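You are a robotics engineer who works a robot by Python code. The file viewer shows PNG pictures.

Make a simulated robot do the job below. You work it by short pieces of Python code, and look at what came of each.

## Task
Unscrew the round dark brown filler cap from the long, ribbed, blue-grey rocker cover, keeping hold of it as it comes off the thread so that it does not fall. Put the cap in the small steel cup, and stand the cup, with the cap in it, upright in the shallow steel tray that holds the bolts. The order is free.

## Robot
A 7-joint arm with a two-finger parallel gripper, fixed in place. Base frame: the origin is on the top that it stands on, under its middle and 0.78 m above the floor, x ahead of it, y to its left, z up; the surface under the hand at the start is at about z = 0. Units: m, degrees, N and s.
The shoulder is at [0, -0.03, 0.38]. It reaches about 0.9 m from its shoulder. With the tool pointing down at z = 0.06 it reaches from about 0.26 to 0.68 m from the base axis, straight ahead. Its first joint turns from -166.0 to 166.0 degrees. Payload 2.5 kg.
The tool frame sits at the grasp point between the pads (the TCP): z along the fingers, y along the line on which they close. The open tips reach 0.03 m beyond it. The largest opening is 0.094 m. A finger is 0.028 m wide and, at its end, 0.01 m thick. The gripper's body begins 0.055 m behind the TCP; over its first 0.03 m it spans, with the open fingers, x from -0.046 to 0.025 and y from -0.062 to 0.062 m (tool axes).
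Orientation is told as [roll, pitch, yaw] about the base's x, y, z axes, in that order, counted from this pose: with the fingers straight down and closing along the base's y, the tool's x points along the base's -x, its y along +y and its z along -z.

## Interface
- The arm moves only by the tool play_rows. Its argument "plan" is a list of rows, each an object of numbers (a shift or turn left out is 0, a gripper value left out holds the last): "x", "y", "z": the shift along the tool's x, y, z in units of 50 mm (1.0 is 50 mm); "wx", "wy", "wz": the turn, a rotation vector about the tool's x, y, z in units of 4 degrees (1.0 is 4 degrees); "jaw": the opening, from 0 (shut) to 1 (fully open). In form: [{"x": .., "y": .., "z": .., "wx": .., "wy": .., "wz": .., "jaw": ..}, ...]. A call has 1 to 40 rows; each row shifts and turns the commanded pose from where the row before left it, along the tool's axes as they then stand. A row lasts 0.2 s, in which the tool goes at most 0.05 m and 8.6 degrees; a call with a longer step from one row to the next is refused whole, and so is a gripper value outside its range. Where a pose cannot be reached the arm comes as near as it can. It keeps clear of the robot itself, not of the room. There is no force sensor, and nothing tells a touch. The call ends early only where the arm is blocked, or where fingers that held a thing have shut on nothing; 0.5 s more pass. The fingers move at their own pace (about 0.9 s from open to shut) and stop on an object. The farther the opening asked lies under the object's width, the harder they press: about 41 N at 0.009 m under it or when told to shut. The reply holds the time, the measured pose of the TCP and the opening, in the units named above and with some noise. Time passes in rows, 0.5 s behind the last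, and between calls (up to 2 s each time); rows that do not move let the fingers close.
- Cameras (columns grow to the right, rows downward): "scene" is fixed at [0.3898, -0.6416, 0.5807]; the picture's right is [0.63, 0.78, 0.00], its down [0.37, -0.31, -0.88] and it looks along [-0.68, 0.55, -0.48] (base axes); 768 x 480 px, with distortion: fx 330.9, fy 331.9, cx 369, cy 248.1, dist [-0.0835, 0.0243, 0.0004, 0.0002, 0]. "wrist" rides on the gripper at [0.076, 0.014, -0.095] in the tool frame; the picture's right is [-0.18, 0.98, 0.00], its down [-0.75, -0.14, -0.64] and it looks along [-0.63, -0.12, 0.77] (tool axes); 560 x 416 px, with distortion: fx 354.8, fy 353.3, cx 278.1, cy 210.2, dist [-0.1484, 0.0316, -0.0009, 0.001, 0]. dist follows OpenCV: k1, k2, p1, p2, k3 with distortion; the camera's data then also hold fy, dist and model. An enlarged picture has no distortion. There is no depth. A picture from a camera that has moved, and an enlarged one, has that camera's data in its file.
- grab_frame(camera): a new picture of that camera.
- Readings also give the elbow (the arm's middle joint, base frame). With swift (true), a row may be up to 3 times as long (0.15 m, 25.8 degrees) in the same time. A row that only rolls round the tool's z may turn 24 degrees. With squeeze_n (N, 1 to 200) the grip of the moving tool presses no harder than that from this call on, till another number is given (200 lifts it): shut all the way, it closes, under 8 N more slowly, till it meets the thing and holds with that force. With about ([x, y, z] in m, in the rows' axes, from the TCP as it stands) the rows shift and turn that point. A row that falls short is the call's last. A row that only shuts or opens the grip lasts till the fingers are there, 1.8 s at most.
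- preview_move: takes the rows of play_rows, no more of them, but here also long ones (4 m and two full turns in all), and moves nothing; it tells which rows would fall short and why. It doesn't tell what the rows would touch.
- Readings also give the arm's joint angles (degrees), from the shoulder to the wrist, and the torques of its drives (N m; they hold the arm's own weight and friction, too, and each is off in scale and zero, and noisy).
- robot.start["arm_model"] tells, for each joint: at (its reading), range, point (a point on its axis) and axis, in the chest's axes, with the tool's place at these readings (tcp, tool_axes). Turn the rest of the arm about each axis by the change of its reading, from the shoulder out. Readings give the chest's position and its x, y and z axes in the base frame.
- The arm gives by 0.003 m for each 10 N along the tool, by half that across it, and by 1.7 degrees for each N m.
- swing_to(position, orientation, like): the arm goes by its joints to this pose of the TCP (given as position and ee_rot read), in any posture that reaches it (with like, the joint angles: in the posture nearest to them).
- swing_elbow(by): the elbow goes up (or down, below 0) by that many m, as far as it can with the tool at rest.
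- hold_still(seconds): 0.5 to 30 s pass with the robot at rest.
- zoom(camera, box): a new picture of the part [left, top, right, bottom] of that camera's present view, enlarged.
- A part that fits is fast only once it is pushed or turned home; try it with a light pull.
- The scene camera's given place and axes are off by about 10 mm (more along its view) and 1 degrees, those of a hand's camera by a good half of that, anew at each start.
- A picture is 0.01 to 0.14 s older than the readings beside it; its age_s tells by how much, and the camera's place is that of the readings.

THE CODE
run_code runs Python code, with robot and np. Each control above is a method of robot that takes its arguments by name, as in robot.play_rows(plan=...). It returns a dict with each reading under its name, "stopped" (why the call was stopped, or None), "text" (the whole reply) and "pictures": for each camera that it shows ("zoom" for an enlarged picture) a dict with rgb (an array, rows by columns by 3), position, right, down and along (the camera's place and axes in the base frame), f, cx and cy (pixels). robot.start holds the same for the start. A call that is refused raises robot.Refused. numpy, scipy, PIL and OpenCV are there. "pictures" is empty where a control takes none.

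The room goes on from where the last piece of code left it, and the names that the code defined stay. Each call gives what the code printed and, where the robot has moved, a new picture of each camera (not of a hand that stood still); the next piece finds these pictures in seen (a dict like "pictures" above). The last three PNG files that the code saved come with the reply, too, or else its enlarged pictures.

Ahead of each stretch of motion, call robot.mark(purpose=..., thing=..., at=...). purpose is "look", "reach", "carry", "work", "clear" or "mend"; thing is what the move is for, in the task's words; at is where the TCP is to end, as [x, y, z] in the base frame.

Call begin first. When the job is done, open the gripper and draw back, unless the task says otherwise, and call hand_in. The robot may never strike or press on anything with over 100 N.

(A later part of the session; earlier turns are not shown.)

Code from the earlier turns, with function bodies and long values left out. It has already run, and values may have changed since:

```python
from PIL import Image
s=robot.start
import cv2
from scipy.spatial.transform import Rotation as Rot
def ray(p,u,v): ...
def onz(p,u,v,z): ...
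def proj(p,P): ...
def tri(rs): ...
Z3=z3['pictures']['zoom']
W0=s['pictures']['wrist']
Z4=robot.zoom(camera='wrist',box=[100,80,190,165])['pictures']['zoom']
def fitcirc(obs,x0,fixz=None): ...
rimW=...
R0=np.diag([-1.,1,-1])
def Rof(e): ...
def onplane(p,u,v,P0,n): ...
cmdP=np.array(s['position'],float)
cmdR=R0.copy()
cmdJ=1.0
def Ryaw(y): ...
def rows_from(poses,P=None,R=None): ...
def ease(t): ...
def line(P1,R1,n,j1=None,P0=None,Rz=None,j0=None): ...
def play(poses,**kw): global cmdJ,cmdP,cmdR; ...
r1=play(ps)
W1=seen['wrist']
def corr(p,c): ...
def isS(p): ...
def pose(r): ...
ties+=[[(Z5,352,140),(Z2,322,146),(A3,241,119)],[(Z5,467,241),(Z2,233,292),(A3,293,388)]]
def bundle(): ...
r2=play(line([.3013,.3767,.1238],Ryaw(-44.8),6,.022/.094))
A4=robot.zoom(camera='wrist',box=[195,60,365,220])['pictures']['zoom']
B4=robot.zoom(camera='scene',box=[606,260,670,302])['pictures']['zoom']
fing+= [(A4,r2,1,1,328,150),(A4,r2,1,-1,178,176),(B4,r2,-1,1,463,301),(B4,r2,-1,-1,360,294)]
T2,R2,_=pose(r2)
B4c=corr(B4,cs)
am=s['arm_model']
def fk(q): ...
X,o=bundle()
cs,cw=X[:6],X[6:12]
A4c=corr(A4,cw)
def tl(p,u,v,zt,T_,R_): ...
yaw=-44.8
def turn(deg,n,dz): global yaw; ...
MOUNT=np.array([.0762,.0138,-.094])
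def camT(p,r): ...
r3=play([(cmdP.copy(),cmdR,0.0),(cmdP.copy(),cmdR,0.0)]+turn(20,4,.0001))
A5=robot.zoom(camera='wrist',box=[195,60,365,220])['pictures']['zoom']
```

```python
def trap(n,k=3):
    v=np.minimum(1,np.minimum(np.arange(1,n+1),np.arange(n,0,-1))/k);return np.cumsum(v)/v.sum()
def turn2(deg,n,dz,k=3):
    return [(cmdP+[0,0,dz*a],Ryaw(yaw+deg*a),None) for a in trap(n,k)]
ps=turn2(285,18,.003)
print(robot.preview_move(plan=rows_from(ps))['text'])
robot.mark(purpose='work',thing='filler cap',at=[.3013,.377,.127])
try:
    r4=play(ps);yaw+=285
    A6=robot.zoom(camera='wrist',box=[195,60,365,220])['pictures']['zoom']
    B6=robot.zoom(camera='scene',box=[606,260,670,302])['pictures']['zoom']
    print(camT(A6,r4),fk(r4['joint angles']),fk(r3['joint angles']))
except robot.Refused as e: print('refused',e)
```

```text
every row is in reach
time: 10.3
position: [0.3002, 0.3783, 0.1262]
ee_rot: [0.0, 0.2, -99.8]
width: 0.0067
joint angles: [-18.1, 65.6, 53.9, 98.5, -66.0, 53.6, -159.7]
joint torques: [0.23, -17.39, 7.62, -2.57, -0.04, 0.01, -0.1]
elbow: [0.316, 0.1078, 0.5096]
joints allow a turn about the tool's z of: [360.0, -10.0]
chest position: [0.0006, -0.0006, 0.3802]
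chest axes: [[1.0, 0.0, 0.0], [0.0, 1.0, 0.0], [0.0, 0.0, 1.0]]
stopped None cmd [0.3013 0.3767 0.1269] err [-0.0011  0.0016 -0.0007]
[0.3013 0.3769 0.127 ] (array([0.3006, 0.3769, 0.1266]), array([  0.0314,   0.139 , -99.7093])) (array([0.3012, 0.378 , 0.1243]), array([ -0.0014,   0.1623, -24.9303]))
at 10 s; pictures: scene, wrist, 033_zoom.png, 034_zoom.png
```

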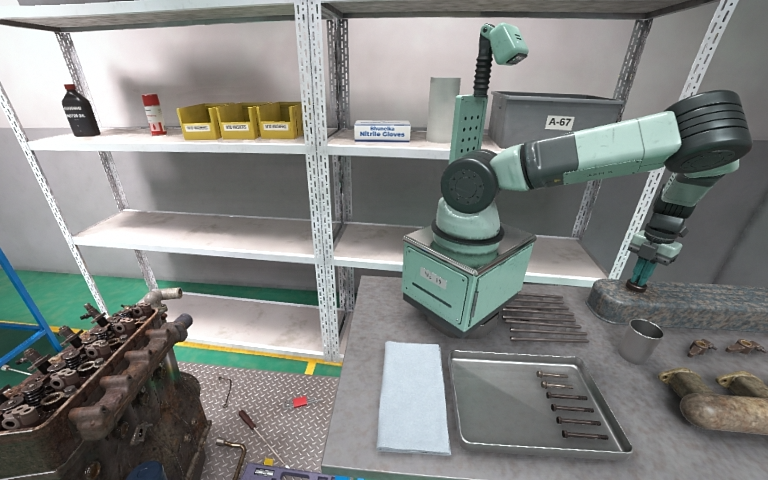

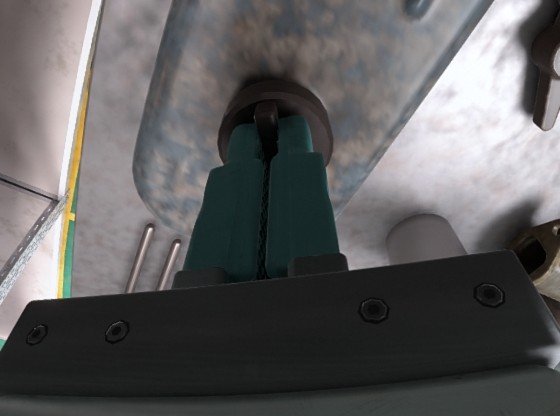

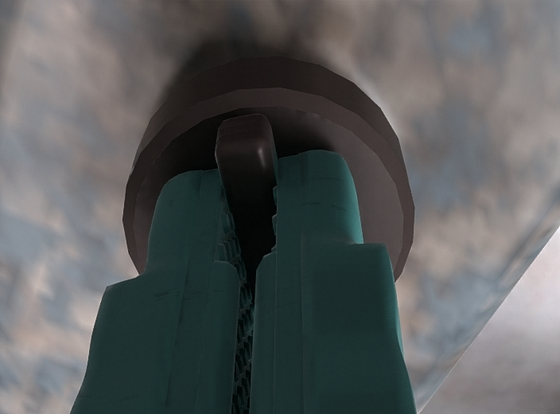

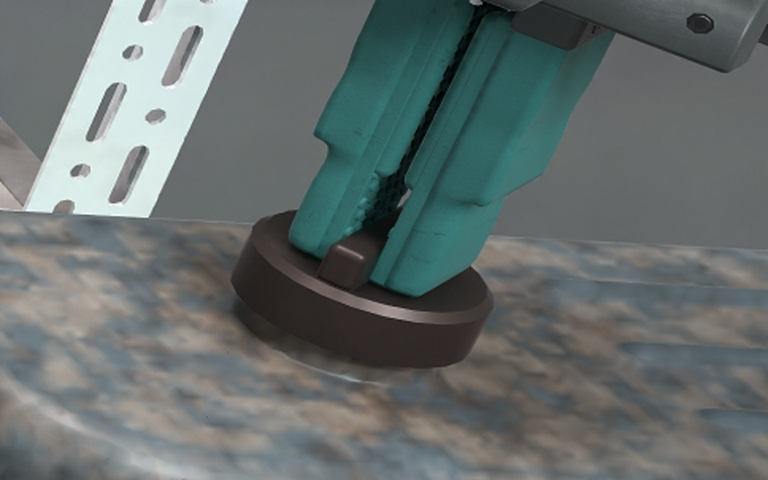

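```python
robot.mark(purpose='work',thing='filler cap',at=[.3013,.377,.1294])
r5=play(line(cmdP+[0,0,.0025],cmdR,2))
A7=robot.zoom(camera='wrist',box=[195,60,365,220])['pictures']['zoom']
B7=robot.zoom(camera='scene',box=[606,260,670,302])['pictures']['zoom']
print(camT(A7,r5),fk(r5['joint angles']))
def shift(a,b,box,m=30):
    l,t,r,bb=box
    g=lambda p:cv2.GaussianBlur(cv2.cvtColor(p['rgb'],cv2.COLOR_RGB2GRAY),(0,0),1.2)
    res=cv2.matchTemplate(g(b)[t-m:bb+m,l-m:r+m],g(a)[t:bb,l:r],cv2.TM_CCOEFF_NORMED);_,mx,_,loc=cv2.minMaxLoc(res);return loc[0]-m,loc[1]-m,round(mx,2)
print('cap',shift(B6,B7,(290,240,470,340)),'finger',shift(B6,B7,(330,60,520,220)),'cover',shift(B6,B7,(520,300,720,440)),'cover since start',shift(B4,B7,(520,300,720,440)))
print(proj(corr(B7,cs),[[.3,.377,.09],[.3,.377,.0925]]))
```

```text
time: 10.7
position: [0.3002, 0.3783, 0.1262]
ee_rot: [0.0, 0.2, -99.9]
width: 0.0067
joint angles: [-18.1, 65.6, 53.9, 98.5, -66.0, 53.6, -159.7]
joint torques: [0.19, -20.1, 8.08, -2.63, 0.19, 0.17, -0.02]
elbow: [0.316, 0.1078, 0.5096]
joints allow a turn about the tool's z of: [360.0, -10.0]
chest position: [0.0006, -0.0006, 0.3802]
chest axes: [[1.0, 0.0, -0.0001], [0.0, 1.0, -0.0001], [0.0001, 0.0001, 1.0]]
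stopped None cmd [0.3013 0.3767 0.1294] err [-0.0011  0.0016 -0.0032]
[0.3012 0.3769 0.127 ] (array([0.3006, 0.3769, 0.1266]), array([  0.0314,   0.139 , -99.7093]))
cap (0, 0, 1.0) finger (0, 0, 1.0) cover (0, 0, 1.0) cover since start (-1, 1, 0.99)
[[358.0944 276.5532]
 [362.3684 268.1331]]
at 11 s; pictures: scene, wrist, 037_zoom.png, 038_zoom.png
```

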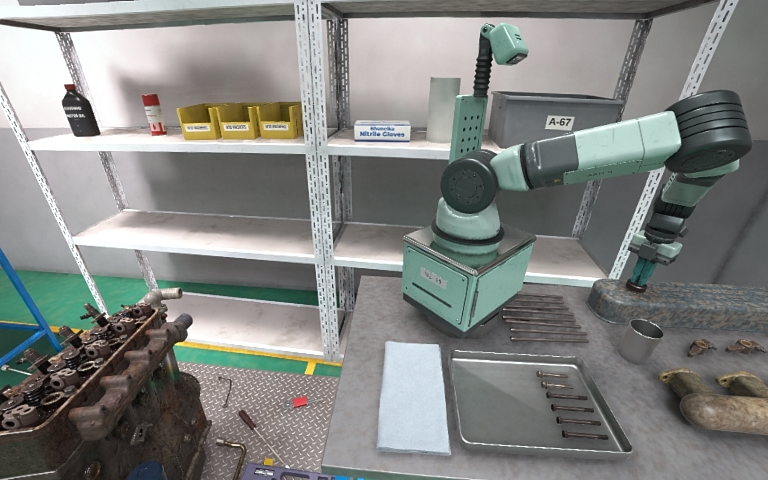

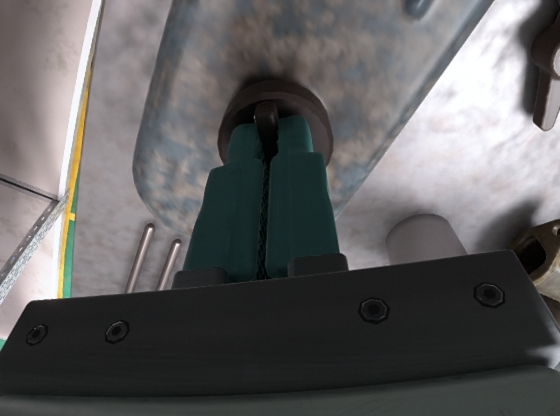

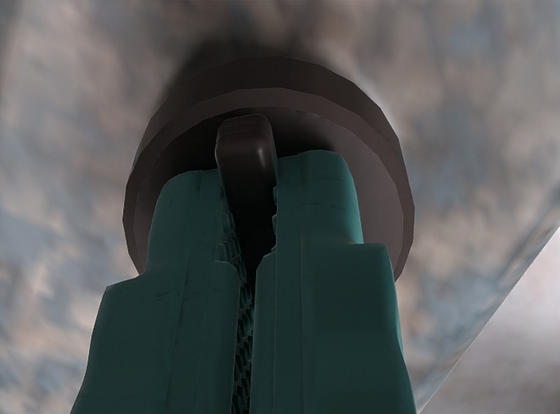

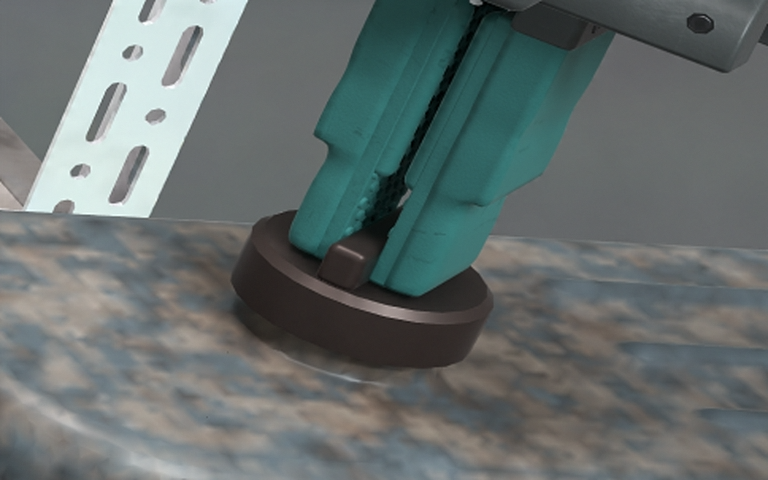

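```python
ps=[(cmdP.copy(),cmdR,.056/.094)]+turn2(-360,18,0)
print(robot.preview_move(plan=rows_from(ps))['text'])
robot.mark(purpose='reach',thing='filler cap',at=[.3013,.377,.127])
r6=play(ps);yaw-=360
A8=robot.zoom(camera='wrist',box=[195,60,365,220])['pictures']['zoom']
B8=robot.zoom(camera='scene',box=[606,260,670,302])['pictures']['zoom']
print(camT(A8,r6),fk(r6['joint angles']))
```

```text
every row is in reach
time: 15.4
position: [0.3003, 0.377, 0.129]
ee_rot: [-0.2, 0.1, -100.0]
width: 0.056
joint angles: [-68.0, 51.6, -20.4, 98.2, 28.6, 35.5, 131.1]
joint torques: [-0.35, -17.89, -2.7, -3.73, 0.13, 0.02, 0.01]
elbow: [0.1286, 0.2529, 0.5789]
joints allow a turn about the tool's z of: [70.0, -360.0]
chest position: [0.0006, -0.0006, 0.3802]
chest axes: [[1.0, 0.0, 0.0], [0.0, 1.0, 0.0], [0.0, 0.0, 1.0]]
stopped None cmd [0.3013 0.3767 0.1294] err [-0.001   0.0003 -0.0004]
[0.3026 0.378  0.1302] (array([0.3011, 0.3776, 0.1295]), array([  -0.2738,    0.0867, -100.0539]))
at 15 s; pictures: scene, wrist, 042_zoom.png, 043_zoom.png
```

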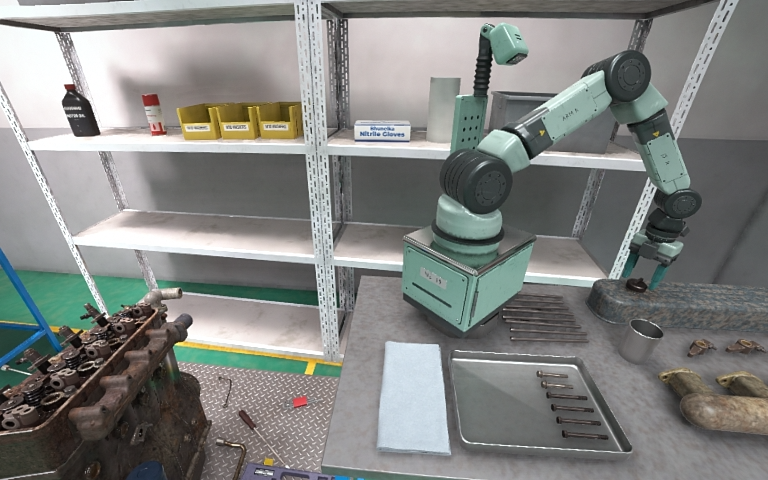

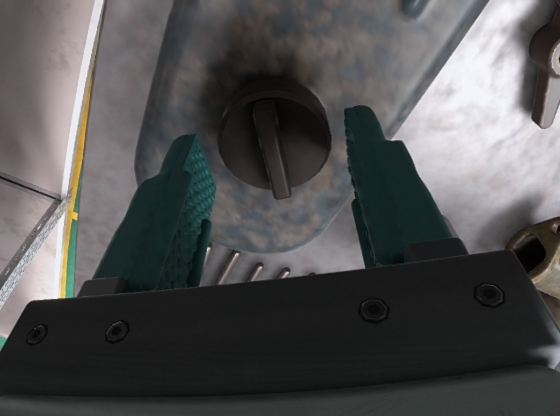

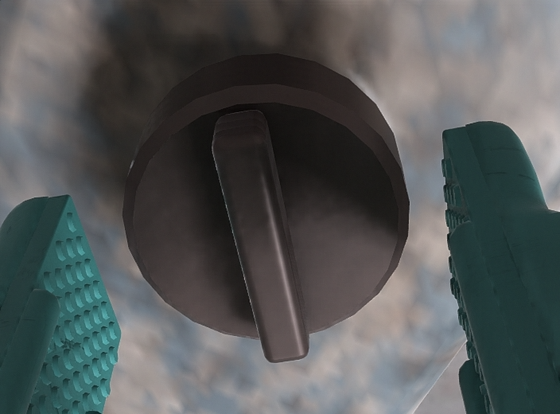

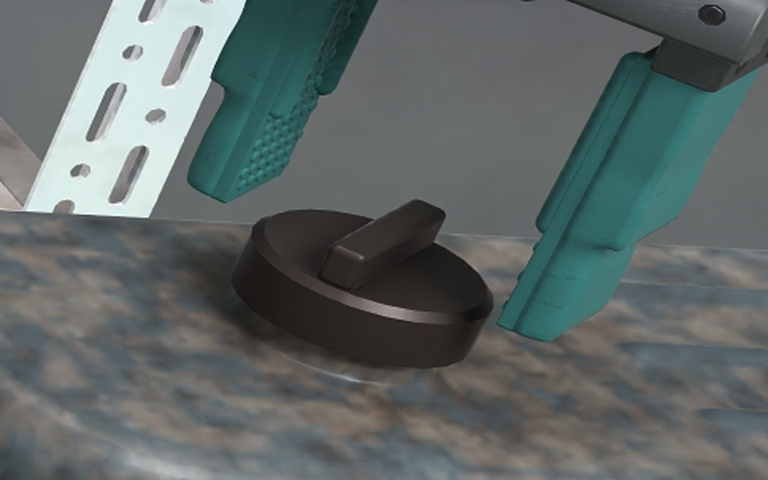

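```python
robot.mark(purpose='work',thing='filler cap',at=[.3013,.377,.130])
Pg=np.array([.3013,.3767,.1265])
ps=[(Pg+[0,0,.001],cmdR,.036/.094),(Pg,cmdR,.016/.094),(Pg,cmdR,0.0)]
n=13
for i,a in enumerate(trap(n)):
    ps.append((Pg+[0,0,.003*180/360*a+.002*min(1,(i+1)/5)],Ryaw(yaw+180*a),None))
r7=play(ps);yaw+=180
A9=robot.zoom(camera='wrist',box=[195,60,365,220])['pictures']['zoom']
B9=robot.zoom(camera='scene',box=[606,260,670,302])['pictures']['zoom']
print(camT(A9,r7),fk(r7['joint angles']))
print('cap',shift(B8,B9,(300,300,470,372)),'cover since start',shift(B4,B9,(520,300,720,440)))
```

```text
time: 19.2
position: [0.301, 0.3768, 0.1294]
ee_rot: [-0.2, 0.0, 80.2]
width: 0.0069
joint angles: [-39.2, 51.6, 20.4, 98.4, -28.6, 35.2, -4.0]
joint torques: [0.8, -18.64, 2.68, -4.33, -0.18, -0.23, -0.07]
elbow: [0.2309, 0.1762, 0.5802]
joints allow a turn about the tool's z of: [250.0, -190.0]
chest position: [0.0006, -0.0006, 0.3802]
chest axes: [[1.0, 0.0, 0.0], [0.0, 1.0, 0.0], [0.0, 0.0, 1.0]]
stopped None cmd [0.3013 0.3767 0.13  ] err [-0.0003  0.0001 -0.0006]
[0.3004 0.3765 0.1294] (array([0.3008, 0.3771, 0.1288]), array([-0.1624,  0.037 , 80.2022]))
cap (2, -5, 0.96) cover since start (-1, 1, 0.97)
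at 19 s; pictures: scene, wrist, 046_zoom.png, 047_zoom.png
```

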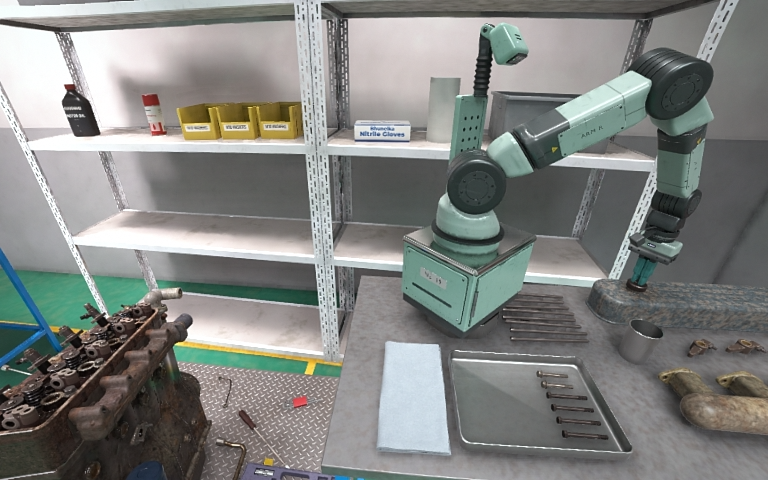

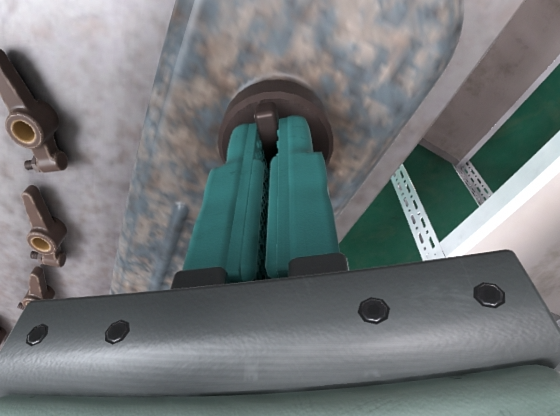

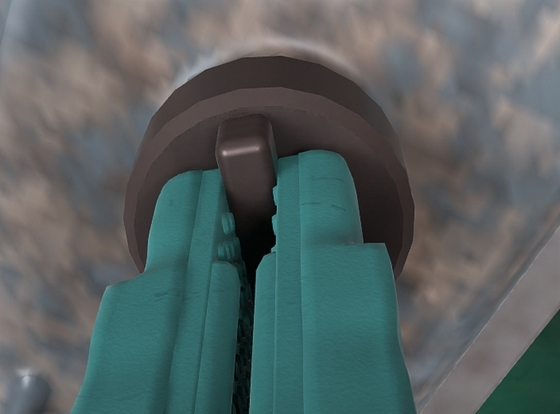

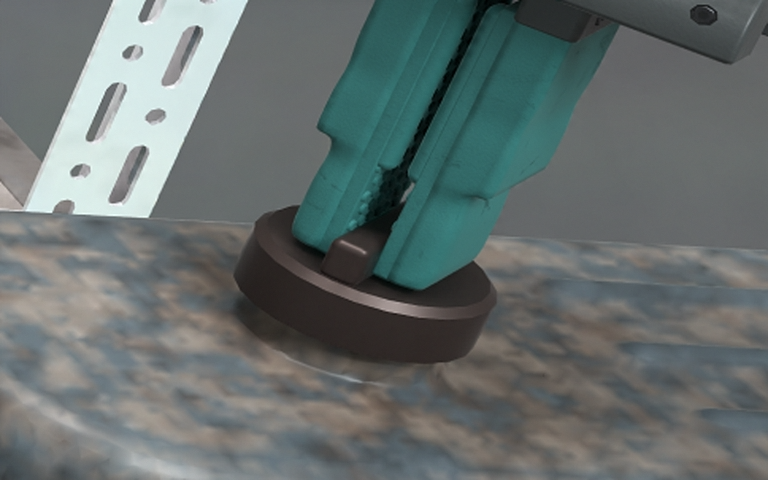

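```python
robot.mark(purpose='work',thing='filler cap',at=[.3013,.377,.1325])
r8=play(turn2(180,12,.0025));yaw+=180
A10=robot.zoom(camera='wrist',box=[195,60,365,220])['pictures']['zoom']
B10=robot.zoom(camera='scene',box=[606,260,670,302])['pictures']['zoom']
print(camT(A10,r8),fk(r8['joint angles']))
print('cap',shift(B9,B10,(300,295,470,367)),'cover since start',shift(B4,B10,(520,300,720,440)))
```

```text
time: 22.0
position: [0.3008, 0.377, 0.1321]
ee_rot: [0.1, 0.2, -99.9]
width: 0.0069
joint angles: [-17.3, 65.6, 55.3, 98.7, -66.4, 54.7, -159.5]
joint torques: [0.1, -17.72, 7.48, -2.38, 0.06, 0.15, -0.04]
elbow: [0.3166, 0.1018, 0.5112]
joints allow a turn about the tool's z of: [360.0, -10.0]
chest position: [0.0006, -0.0006, 0.3802]
chest axes: [[1.0, 0.0, 0.0], [0.0, 1.0, 0.0], [0.0, 0.0, 1.0]]
stopped None cmd [0.3013 0.3767 0.1325] err [-0.0005  0.0003 -0.0004]
[0.3008 0.376  0.1319] (array([0.301 , 0.3767, 0.1328]), array([  0.0597,   0.2394, -99.7512]))
cap (5, -13, 0.98) cover since start (-1, 1, 0.99)
at 22 s; pictures: scene, wrist, 050_zoom.png, 051_zoom.png
```

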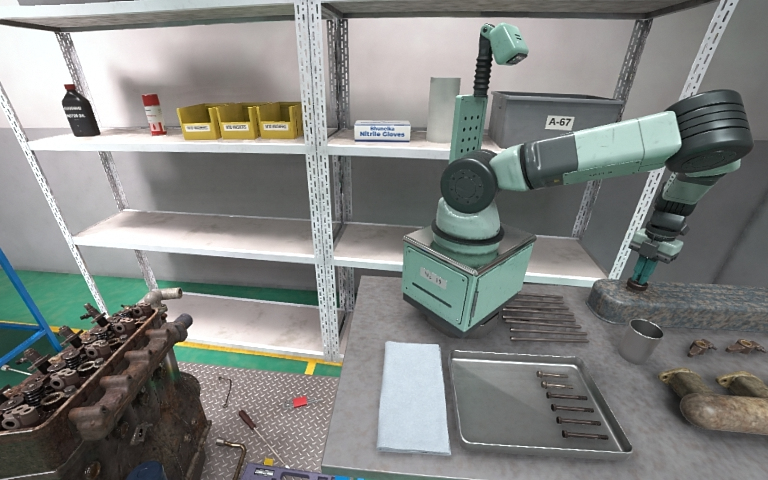

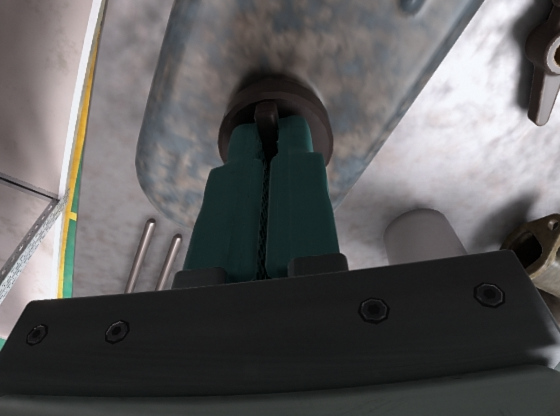

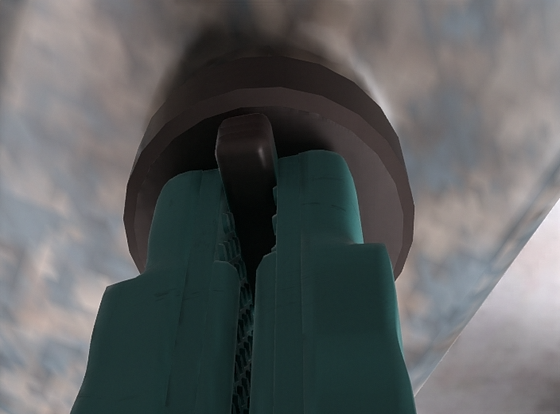

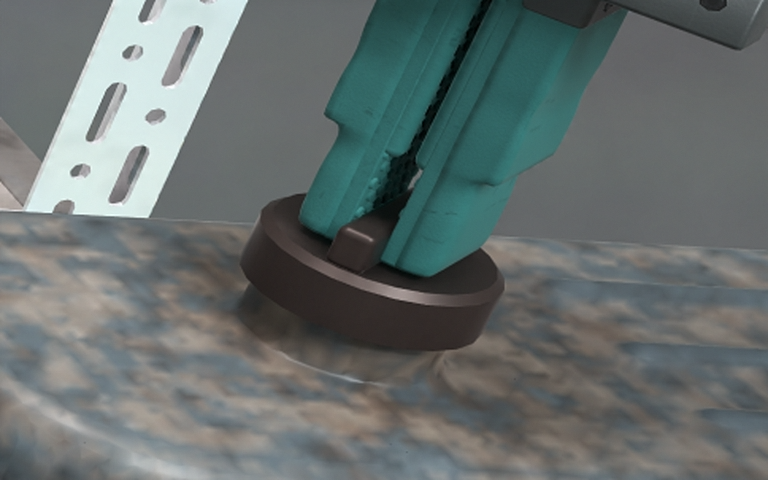

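```python
robot.mark(purpose='carry',thing='filler cap',at=[.369,.1975,.06])
r9=play(line(cmdP+[0,0,.0375],cmdR,5))
B11=robot.zoom(camera='scene',box=[600,250,680,305])['pictures']['zoom']
A11=robot.zoom(camera='wrist',box=[340,140,500,270])['pictures']['zoom']
print(fk(r9['joint angles']))
```

```text
time: 23.3
position: [0.2999, 0.3782, 0.1693]
ee_rot: [0.1, 0.1, -99.9]
width: 0.0069
joint angles: [-16.0, 62.0, 58.1, 99.0, -62.7, 57.6, -161.3]
joint torques: [0.0, -17.15, 7.48, -3.13, 0.14, 0.03, -0.04]
elbow: [0.3113, 0.0934, 0.5341]
joints allow a turn about the tool's z of: [360.0, -10.0]
chest position: [0.0006, -0.0006, 0.3802]
chest axes: [[1.0, 0.0, 0.0], [0.0, 1.0, 0.0], [0.0, 0.0, 1.0]]
stopped None cmd [0.3013 0.3767 0.17  ] err [-0.0014  0.0015 -0.0007]
(array([0.3014, 0.3769, 0.1708]), array([  0.1415,   0.1585, -99.8511]))
at 23 s; pictures: scene, wrist, 054_zoom.png, 055_zoom.png
```

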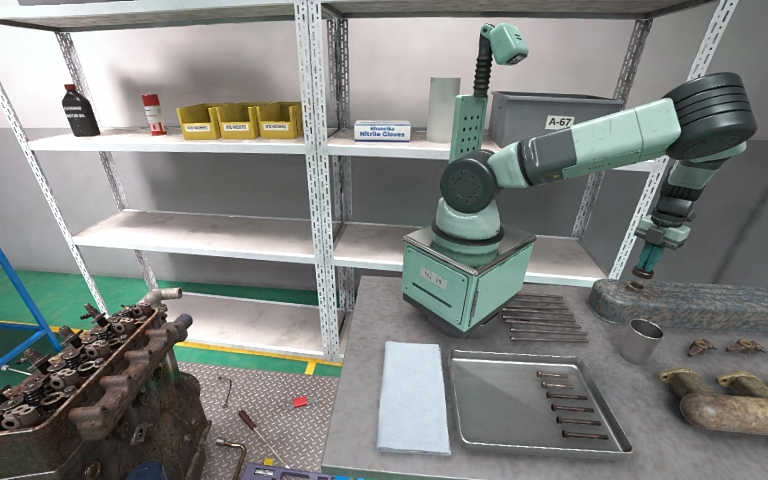

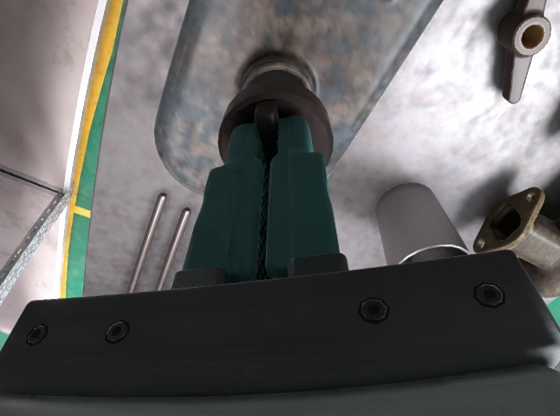

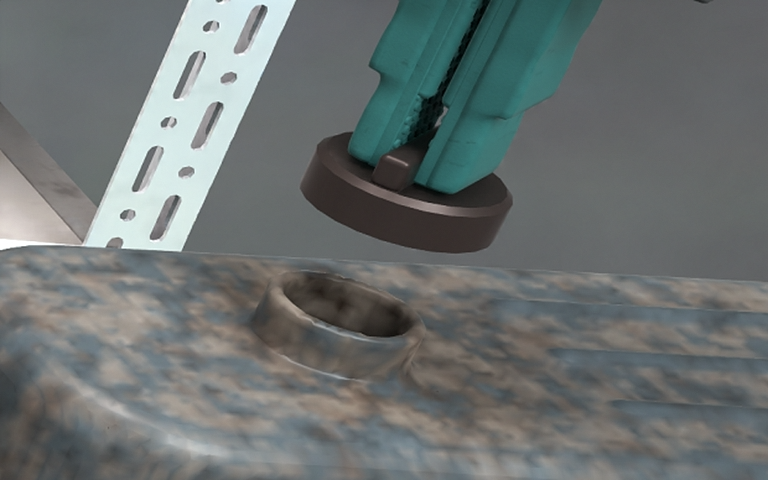

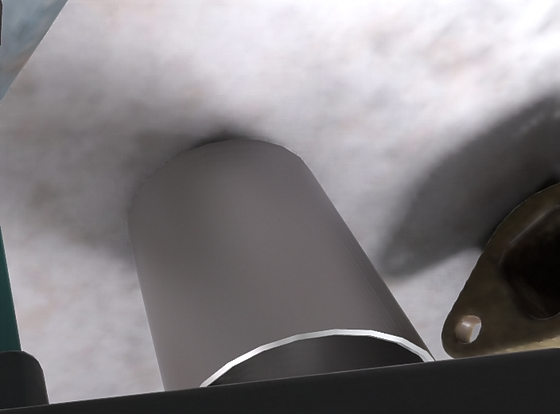

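```python
Z3c=corr(Z3,cs);A11c=corr(A11,cw);B11c=corr(B11,cs)
print('flange',onz(A11c,445,345,.02),onz(Z3c,520,243,.02),'rocker',onz(Z3c,592,200,.005))
print('cup rim now',[np.hypot(*(onz(A11c,u,v,.0845)[:2]-[.3687,.198])).round(4) for u,v in [(202,384),(240,355),(290,337),(340,329),(385,334),(428,352)]])
print('cup bottom',[np.hypot(*(onz(A11c,u,v,.002)[:2]-[.3687,.198])).round(4) for u,v in [(130,205),(150,172),(185,150),(230,139),(270,142),(300,157)]])
tray=np.array([onz(Z3c,*uv,.02) for uv in [(58,177),(341,195),(471,410),(84,372)]]);print(tray)
print('bolt heads',np.array([onz(Z3c,*uv,.008) for uv in [(248,231),(258,253),(269,277),(281,303),(293,331),(307,361)]]))
im=B11['rgb'].copy();th=np.linspace(0,2*np.pi,60)
for z,r in ((.139,.0217),(.137,.0235),(.127,.0235)):
    for u,v in proj(B11c,np.c_[.3013+r*np.cos(th),.377+r*np.sin(th),z+0*th]): cv2.circle(im,(int(u),int(v)),1,(255,255,0),-1)
Image.fromarray(im).save('ov.png')
def path(P1,y1,n,k=3,arc=0,j1=None):
    out=[]
    for i,a in enumerate(trap(n,k)):
        out.append((cmdP+(np.array(P1)-cmdP)*a+[0,0,arc*np.sin(np.pi*a)],Ryaw(yaw+(y1-yaw)*a),None if j1 is None else cmdJ+(j1-cmdJ)*a))
    return out
print(yaw)
ps=path([.369,.1975,.15],135,17)
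print(robot.preview_move(plan=rows_from(ps))['text'])
pv=[([.369,.1975,.15],Ryaw(135),None),([.369,.1975,.047],Ryaw(135),None),([.369,.1975,.14],Ryaw(135),None),([.262,-.18,.14],Ryaw(80),None),([.262,-.18,.07],Ryaw(80),None)]
print(robot.preview_move(plan=rows_from(pv))['text'])
```

```text
flange [0.4267 0.135  0.02  ] [0.4267 0.1443 0.02  ] rocker [0.464  0.3009 0.005 ]
cup rim now [np.float64(0.0348), np.float64(0.0351), np.float64(0.0343), np.float64(0.0342), np.float64(0.0334), np.float64(0.0333)]
cup bottom [np.float64(0.0326), np.float64(0.0337), np.float64(0.033), np.float64(0.0317), np.float64(0.0305), np.float64(0.0294)]
[[ 0.0807 -0.1483  0.02  ]
 [ 0.2884  0.0705  0.02  ]
 [ 0.4423 -0.0881  0.02  ]
 [ 0.2309 -0.3024  0.02  ]]
bolt heads [[ 0.2451 -0.0429  0.008 ]
 [ 0.2643 -0.0617  0.008 ]
 [ 0.2839 -0.0807  0.008 ]
 [ 0.3037 -0.0997  0.008 ]
 [ 0.3229 -0.1194  0.008 ]
 [ 0.3425 -0.1381  0.008 ]]
260.2
every row is in reach
every row is in reach
at 23 s; pictures: scene, wrist, ov.png
```

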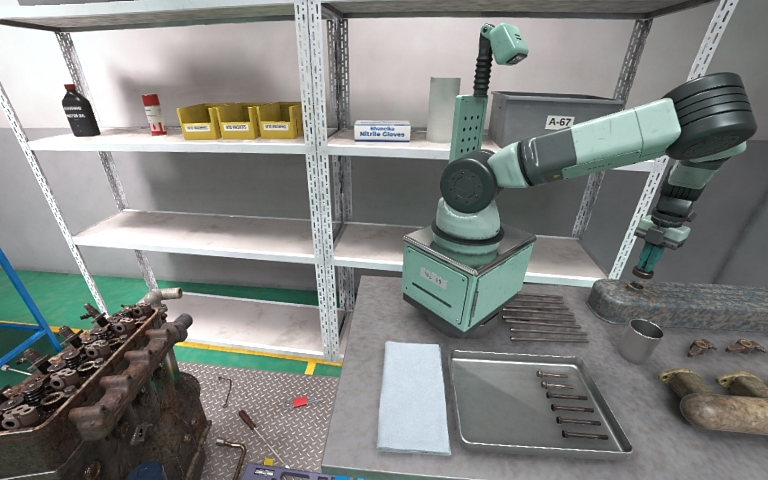

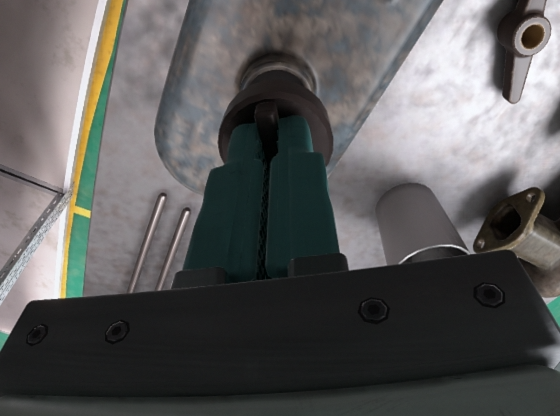

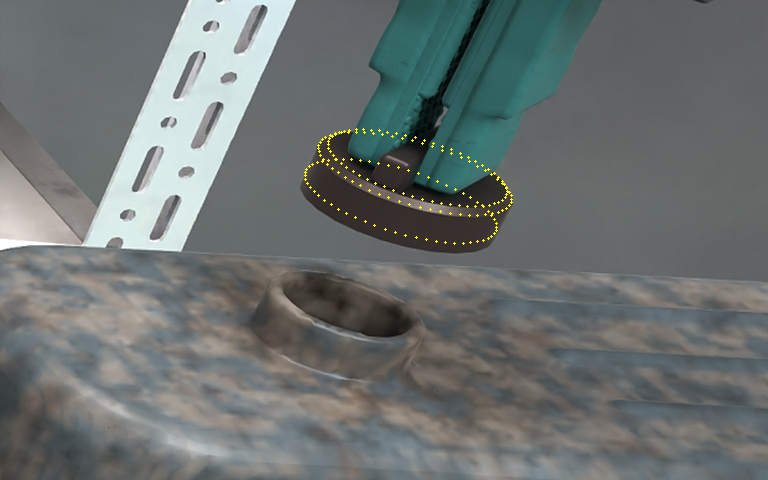

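```python
robot.mark(purpose='carry',thing='filler cap',at=[.369,.1985,.049])
r10=play(path([.369,.1985,.146],135,17));yaw=135
A12=robot.zoom(camera='wrist',box=[180,30,380,210])['pictures']['zoom']
B12=robot.zoom(camera='scene',box=[605,290,695,368])['pictures']['zoom']
print(camT(A12,r10),fk(r10['joint angles']))
```

```text
time: 27.1
position: [0.3674, 0.1996, 0.1457]
ee_rot: [-0.1, 0.0, 134.8]
width: 0.0069
joint angles: [-7.0, 45.8, 31.8, 115.2, -45.6, 32.0, -63.5]
joint torques: [0.08, -15.53, 3.82, -3.44, 0.1, 0.07, -0.03]
elbow: [0.2805, 0.0265, 0.6124]
joints allow a turn about the tool's z of: [330.0, -130.0]
chest position: [0.0006, -0.0006, 0.3802]
chest axes: [[1.0, 0.0, 0.0], [0.0, 1.0, 0.0], [0.0, 0.0, 1.0]]
stopped None cmd [0.369  0.1985 0.146 ] err [-0.0016  0.0011 -0.0003]
[0.3685 0.1988 0.1455] (array([0.3683, 0.1984, 0.1462]), array([ -0.0153,   0.0532, 134.7483]))
at 27 s; pictures: scene, wrist, 061_zoom.png, 062_zoom.png
```

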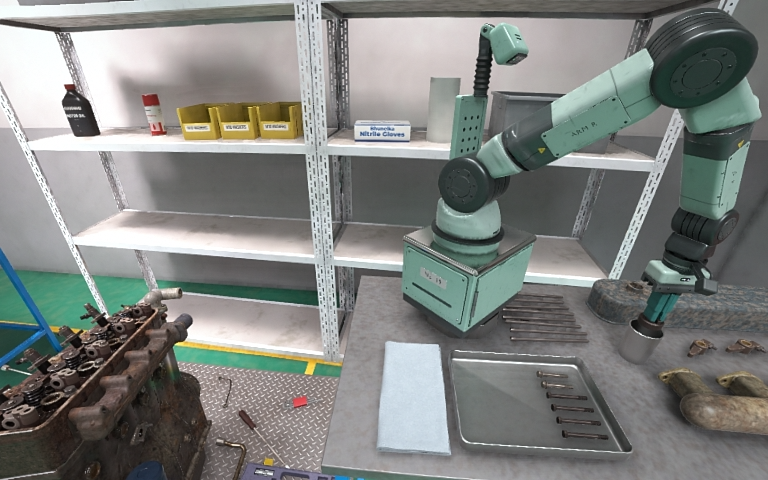

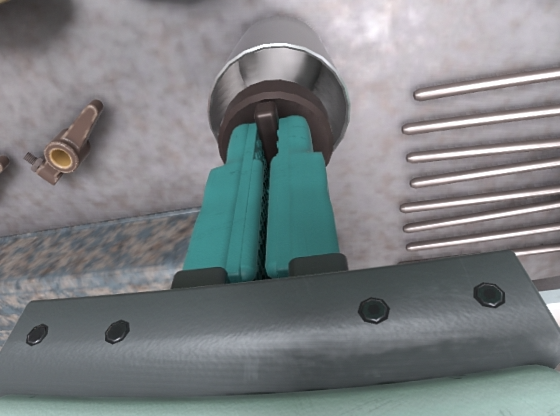

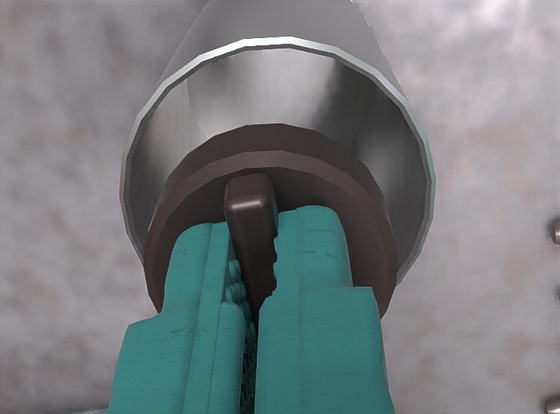

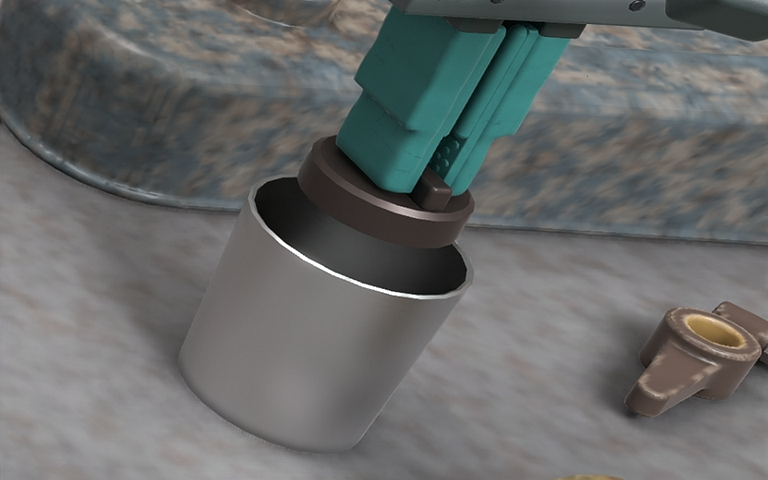

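```python
A12c=corr(A12,cw);B12c=corr(B12,cs)
rimW2=[(124,232),(120,194),(124,155),(138,116),(163,80),(198,54),(241,39),(287,36),(333,46),(374,68),(407,99),(428,136),(436,177),(433,216),(421,253)]
rimS2=[(248,198),(254,183),(271,177),(254,217),(272,238),(300,260),(335,279),(372,292),(410,298),(443,298),(464,291),(473,275),(469,257)]
capW2=[(165,232),(177,207),(197,186),(221,173),(280,165),(308,173),(335,189),(356,210),(369,237),(374,265)]
capS2=[(322,151),(329,166),(350,184),(375,199),(410,209),(440,212),(460,208),(468,199)]
for z in (.083,.085,.087):
    print(z,fitcirc([(A12c,rimW2)],[.37,.2,.08,.033],z),fitcirc([(B12c,rimS2)],[.37,.2,.08,.033],z))
for z in (.114,.115):
    print(z,fitcirc([(A12c,capW2)],[.37,.2,.08,.02],z),fitcirc([(B12c,capS2)],[.37,.2,.08,.02],z))
print(fitcirc([(A12c,rimW2),(corr(Z4,cw),rimW),(A11c,[(202,384),(240,355),(290,337),(340,329),(385,334),(428,352)])],[.37,.2,.08,.033]))
```

```text
0.083 (array([0.3672, 0.1977, 0.08  , 0.0338]), np.float64(0.00022)) (array([0.3679, 0.1985, 0.08  , 0.0339]), np.float64(0.0007))
0.085 (array([0.3678, 0.1969, 0.08  , 0.0333]), np.float64(0.00022)) (array([0.368 , 0.1951, 0.08  , 0.0338]), np.float64(0.0007))
0.087 (array([0.3683, 0.1962, 0.5094, 0.0329]), np.float64(0.00022)) (array([0.368 , 0.1917, 0.08  , 0.0336]), np.float64(0.0007))
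0.114 (array([0.37  , 0.1965, 0.08  , 0.0192]), np.float64(0.00011)) (array([0.368 , 0.1968, 0.08  , 0.021 ]), np.float64(0.00053))
0.115 (array([0.3703, 0.196 , 0.0804, 0.0191]), np.float64(0.00011)) (array([0.368 , 0.1949, 0.08  , 0.0209]), np.float64(0.00053))
(array([0.3681, 0.1976, 0.0839, 0.0336]), np.float64(0.0006))
at 27 s; pictures: none, as the robot has not moved
```

```python
robot.mark(purpose='carry',thing='filler cap',at=[.368,.1978,.0485])
P1=np.array([.3683,.1979,.0485]);ps=line(P1,cmdR,10)
ps=[(np.r_[P1[:2] if i>0 else p[:2],p[2]],R,j) for i,(p,R,j) in enumerate(ps)]
r11=play(ps)
A13=robot.zoom(camera='wrist',box=[130,80,430,320])['pictures']['zoom']
B13=robot.zoom(camera='scene',box=[605,290,695,368])['pictures']['zoom']
print(camT(A13,r11),fk(r11['joint angles']),shift(B12,B13,(170,300,420,445)))
```

```text
time: 29.4
position: [0.368, 0.1981, 0.0496]
ee_rot: [-0.1, 0.1, 134.9]
width: 0.0069
joint angles: [-14.6, 57.3, 21.4, 111.8, -55.8, 21.9, -54.6]
joint torques: [-0.91, -15.21, 3.27, -0.96, 0.1, -0.47, 0.03]
elbow: [0.3143, 0.0637, 0.546]
joints allow a turn about the tool's z of: [340.0, -130.0]
chest position: [0.0006, -0.0006, 0.3802]
chest axes: [[1.0, 0.0, 0.0001], [0.0, 1.0, 0.0], [-0.0001, 0.0, 1.0]]
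stopped None cmd [0.3683 0.1979 0.0485] err [-0.0003  0.0002  0.0011]
[0.3675 0.1974 0.0506] (array([0.3678, 0.1976, 0.0504]), array([ -0.0206,   0.096 , 134.9072])) (0, 0, 0.99)
at 29 s; pictures: scene, wrist, 065_zoom.png, 066_zoom.png
```

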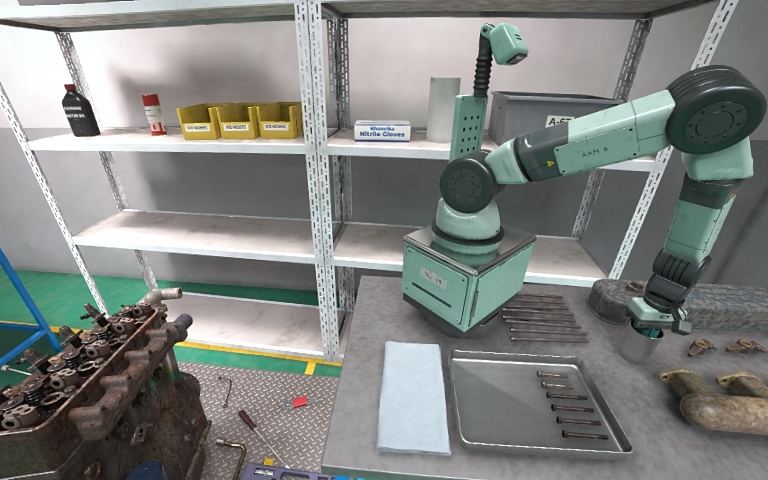

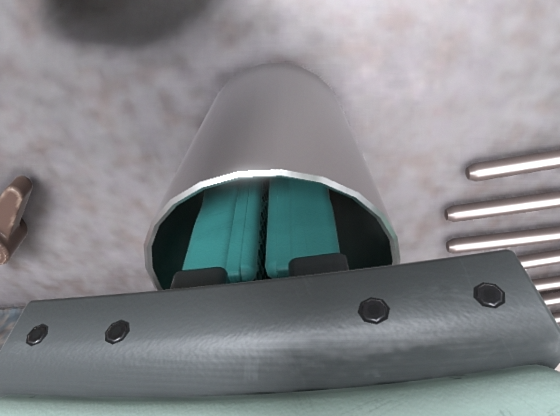

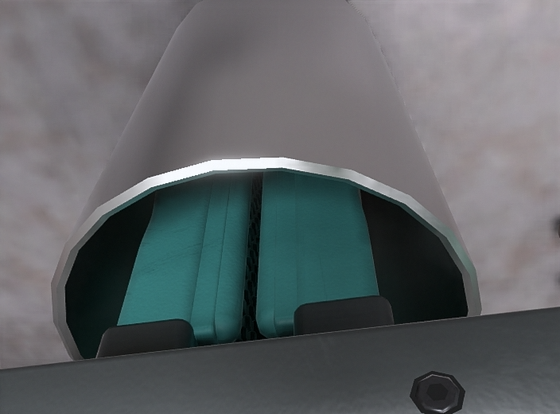

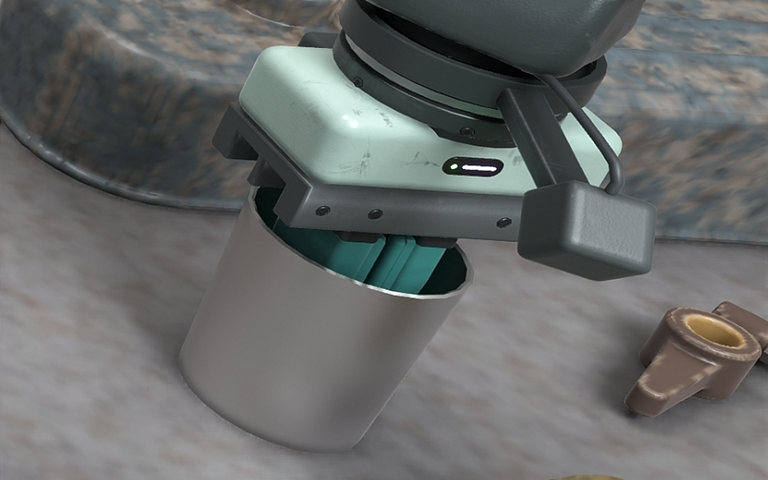

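```python
robot.mark(purpose='clear',thing='filler cap',at=[.368,.1977,.128])
j=.016/.094
ps=[(cmdP+[0,0,0],cmdR,j)]
for z,jj in ((.053,j),(.063,j),(.080,j),(.099,j),(.115,j),(.124,.022/.094),(.128,.04/.094)):
    ps.append((np.array([.3683,.1978,z]),cmdR,jj))
ps.append((ps[-1][0],cmdR,1.0))
r12=play(ps)
A14=robot.zoom(camera='wrist',box=[180,40,380,220])['pictures']['zoom']
B14=robot.zoom(camera='scene',box=[605,290,695,368])['pictures']['zoom']
print(camT(A14,r12),fk(r12['joint angles']),shift(B12,B14,(170,300,420,445)))
```

```text
time: 31.9
position: [0.3669, 0.1984, 0.13]
ee_rot: [-0.2, -0.1, 134.9]
width: 0.0938
joint angles: [-7.9, 47.8, 30.5, 115.2, -48.5, 30.0, -61.3]
joint torques: [0.27, -15.4, 3.45, -2.88, 0.05, 0.0, -0.03]
elbow: [0.2878, 0.0286, 0.6009]
joints allow a turn about the tool's z of: [330.0, -130.0]
chest position: [0.0006, -0.0006, 0.3802]
chest axes: [[1.0, 0.0, 0.0], [0.0, 1.0, 0.0], [0.0, 0.0, 1.0]]
stopped None cmd [0.3683 0.1978 0.128 ] err [-0.0014  0.0006  0.002 ]
[0.3665 0.1977 0.1307] (array([0.3676, 0.1987, 0.1295]), array([ -0.315 ,  -0.0124, 135.0441])) (0, -1, 0.98)
at 32 s; pictures: scene, wrist, 069_zoom.png, 070_zoom.png
```

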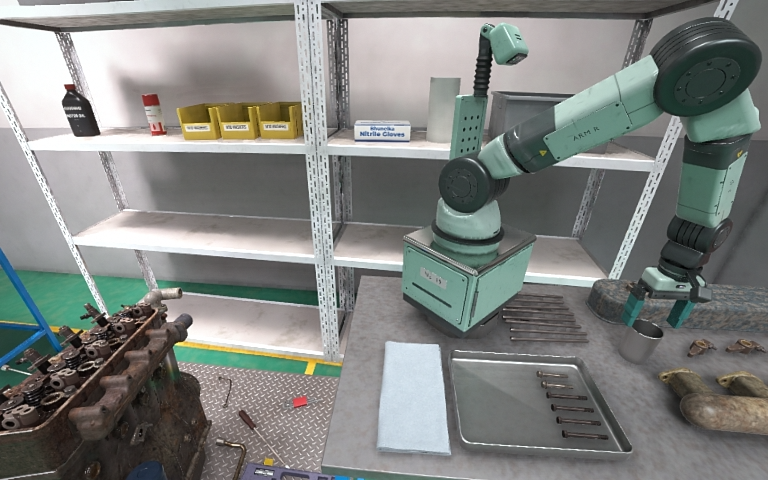

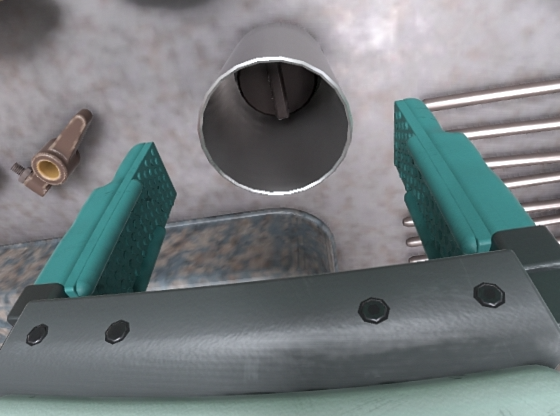

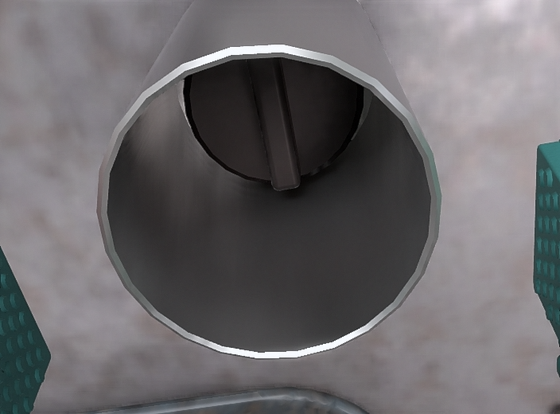

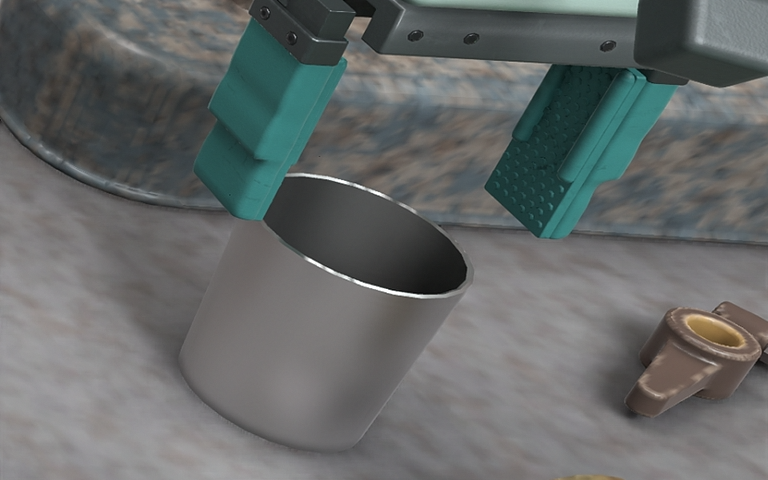

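```python
cmdP=np.array([.3676,.198,.1298])
robot.mark(purpose='reach',thing='small steel cup',at=[.368,.1976,.072])
ps=line([.368,.1976,.072],cmdR,6)
ps[-1]=(ps[-1][0],cmdR,.085/.094)
ps.append((ps[-1][0],cmdR,0.0))
r13=play(ps,squeeze_n=25)
B15=robot.zoom(camera='scene',box=[605,290,695,368])['pictures']['zoom']
B16=robot.zoom(camera='scene',box=[430,335,650,470])['pictures']['zoom']
print(fk(r13['joint angles']))
```

```text
time: 34.4
position: [0.3671, 0.1972, 0.0708]
ee_rot: [0.0, 0.0, 135.1]
width: 0.0675
joint angles: [-12.8, 54.8, 23.6, 112.9, -53.8, 23.9, -56.8]
joint torques: [-0.23, -16.6, 3.22, -2.39, 0.08, 0.06, 0.0]
elbow: [0.3077, 0.0548, 0.5629]
joints allow a turn about the tool's z of: [330.0, -130.0]
chest position: [0.0006, -0.0006, 0.3802]
chest axes: [[1.0, 0.0, 0.0], [0.0, 1.0, 0.0], [0.0, 0.0, 1.0]]
stopped None cmd [0.368  0.1976 0.072 ] err [-0.0009 -0.0004 -0.0012]
(array([0.3683, 0.1969, 0.0706]), array([ -0.0229,  -0.0086, 135.0406]))
at 34 s; pictures: scene, wrist, 073_zoom.png, 074_zoom.png
```

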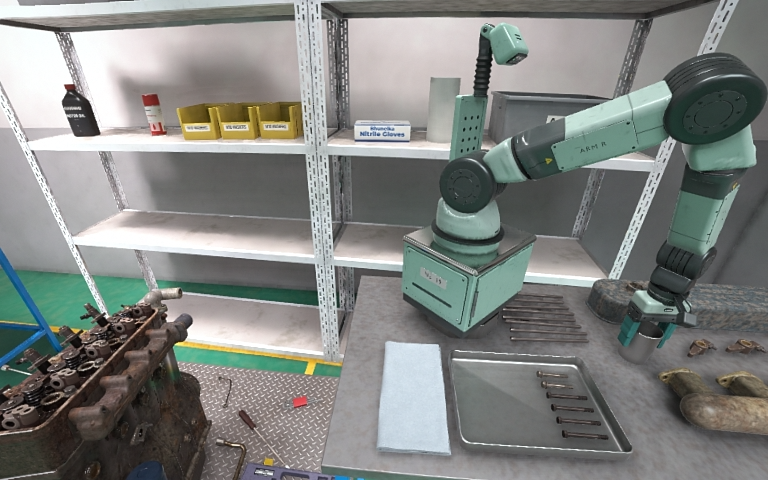

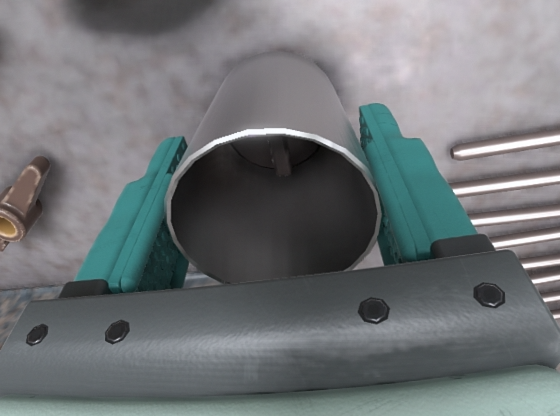

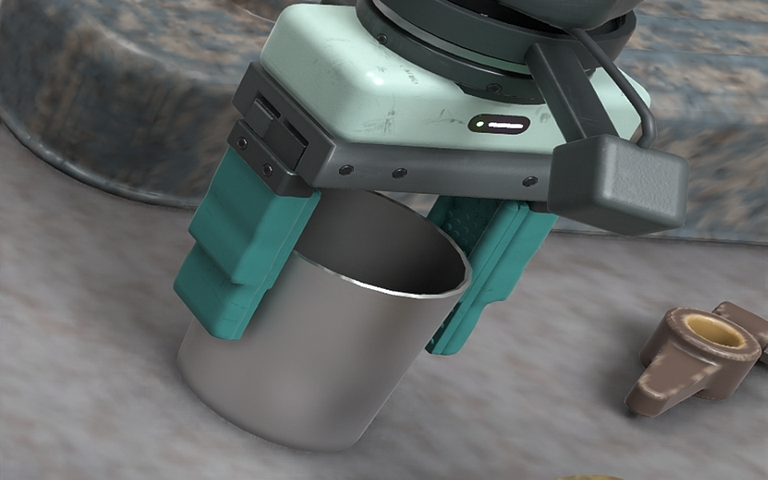

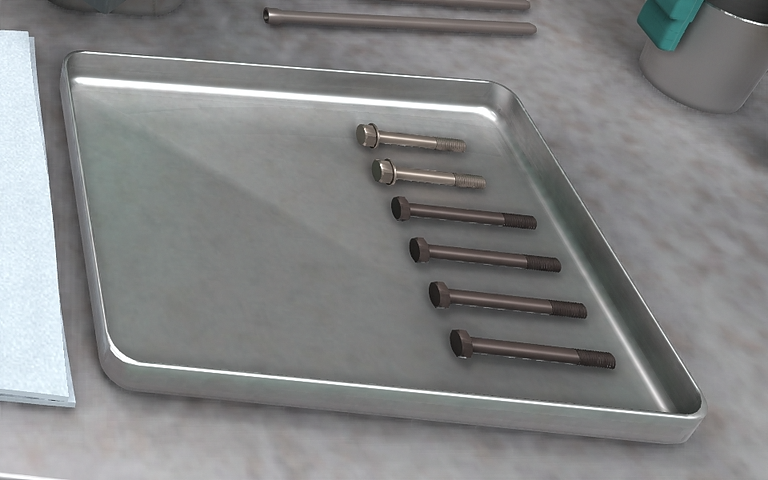

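```python
P0=cmdP.copy();P1=np.array([.256,-.168,.074]);N=26
ps=[]
for i in range(1,N+1):
    a=ease(np.clip((i-2.5)/(N-7.5),0,1))
    up=ease(min(1,i/6));dn=ease(np.clip((i-(N-9))/9,0,1))
    xy=P0[:2]+(P1[:2]-P0[:2])*a+np.array([.022,-.007])*np.sin(np.pi*a)
    z=P0[2]+(.14-P0[2])*up+(P1[2]-.14)*dn
    ps.append((np.r_[xy,z],Ryaw(135-50*a),None))
pv=robot.preview_move(plan=rows_from(ps))['text'];print(pv)
if pv.startswith('every row'):
    robot.mark(purpose='carry',thing='small steel cup with the cap',at=[.256,-.168,.073])
    r14=play(ps);yaw=85
    B17=robot.zoom(camera='scene',box=[430,320,650,470])['pictures']['zoom']
    print(fk(r14['joint angles']))
```

```text
every row is in reach
time: 39.8
position: [0.2539, -0.1674, 0.0754]
ee_rot: [0.4, 0.0, 85.2]
width: 0.0672
joint angles: [17.9, 47.1, -11.0, 140.3, -50.0, -10.2, -61.0]
joint torques: [0.17, -11.72, -0.5, -0.23, 0.0, 0.03, 0.02]
elbow: [0.2746, -0.1257, 0.6014]
joints allow a turn about the tool's z of: [360.0, -150.0]
chest position: [0.0006, -0.0006, 0.3802]
chest axes: [[1.0, 0.0, 0.0001], [0.0, 1.0, 0.0], [-0.0001, 0.0, 1.0]]
stopped None cmd [ 0.256 -0.168  0.074] err [-0.0021  0.0006  0.0014]
(array([ 0.2546, -0.1681,  0.0741]), array([ 0.3352,  0.1315, 85.0684]))
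at 40 s; pictures: scene, wrist, 078_zoom.png
```

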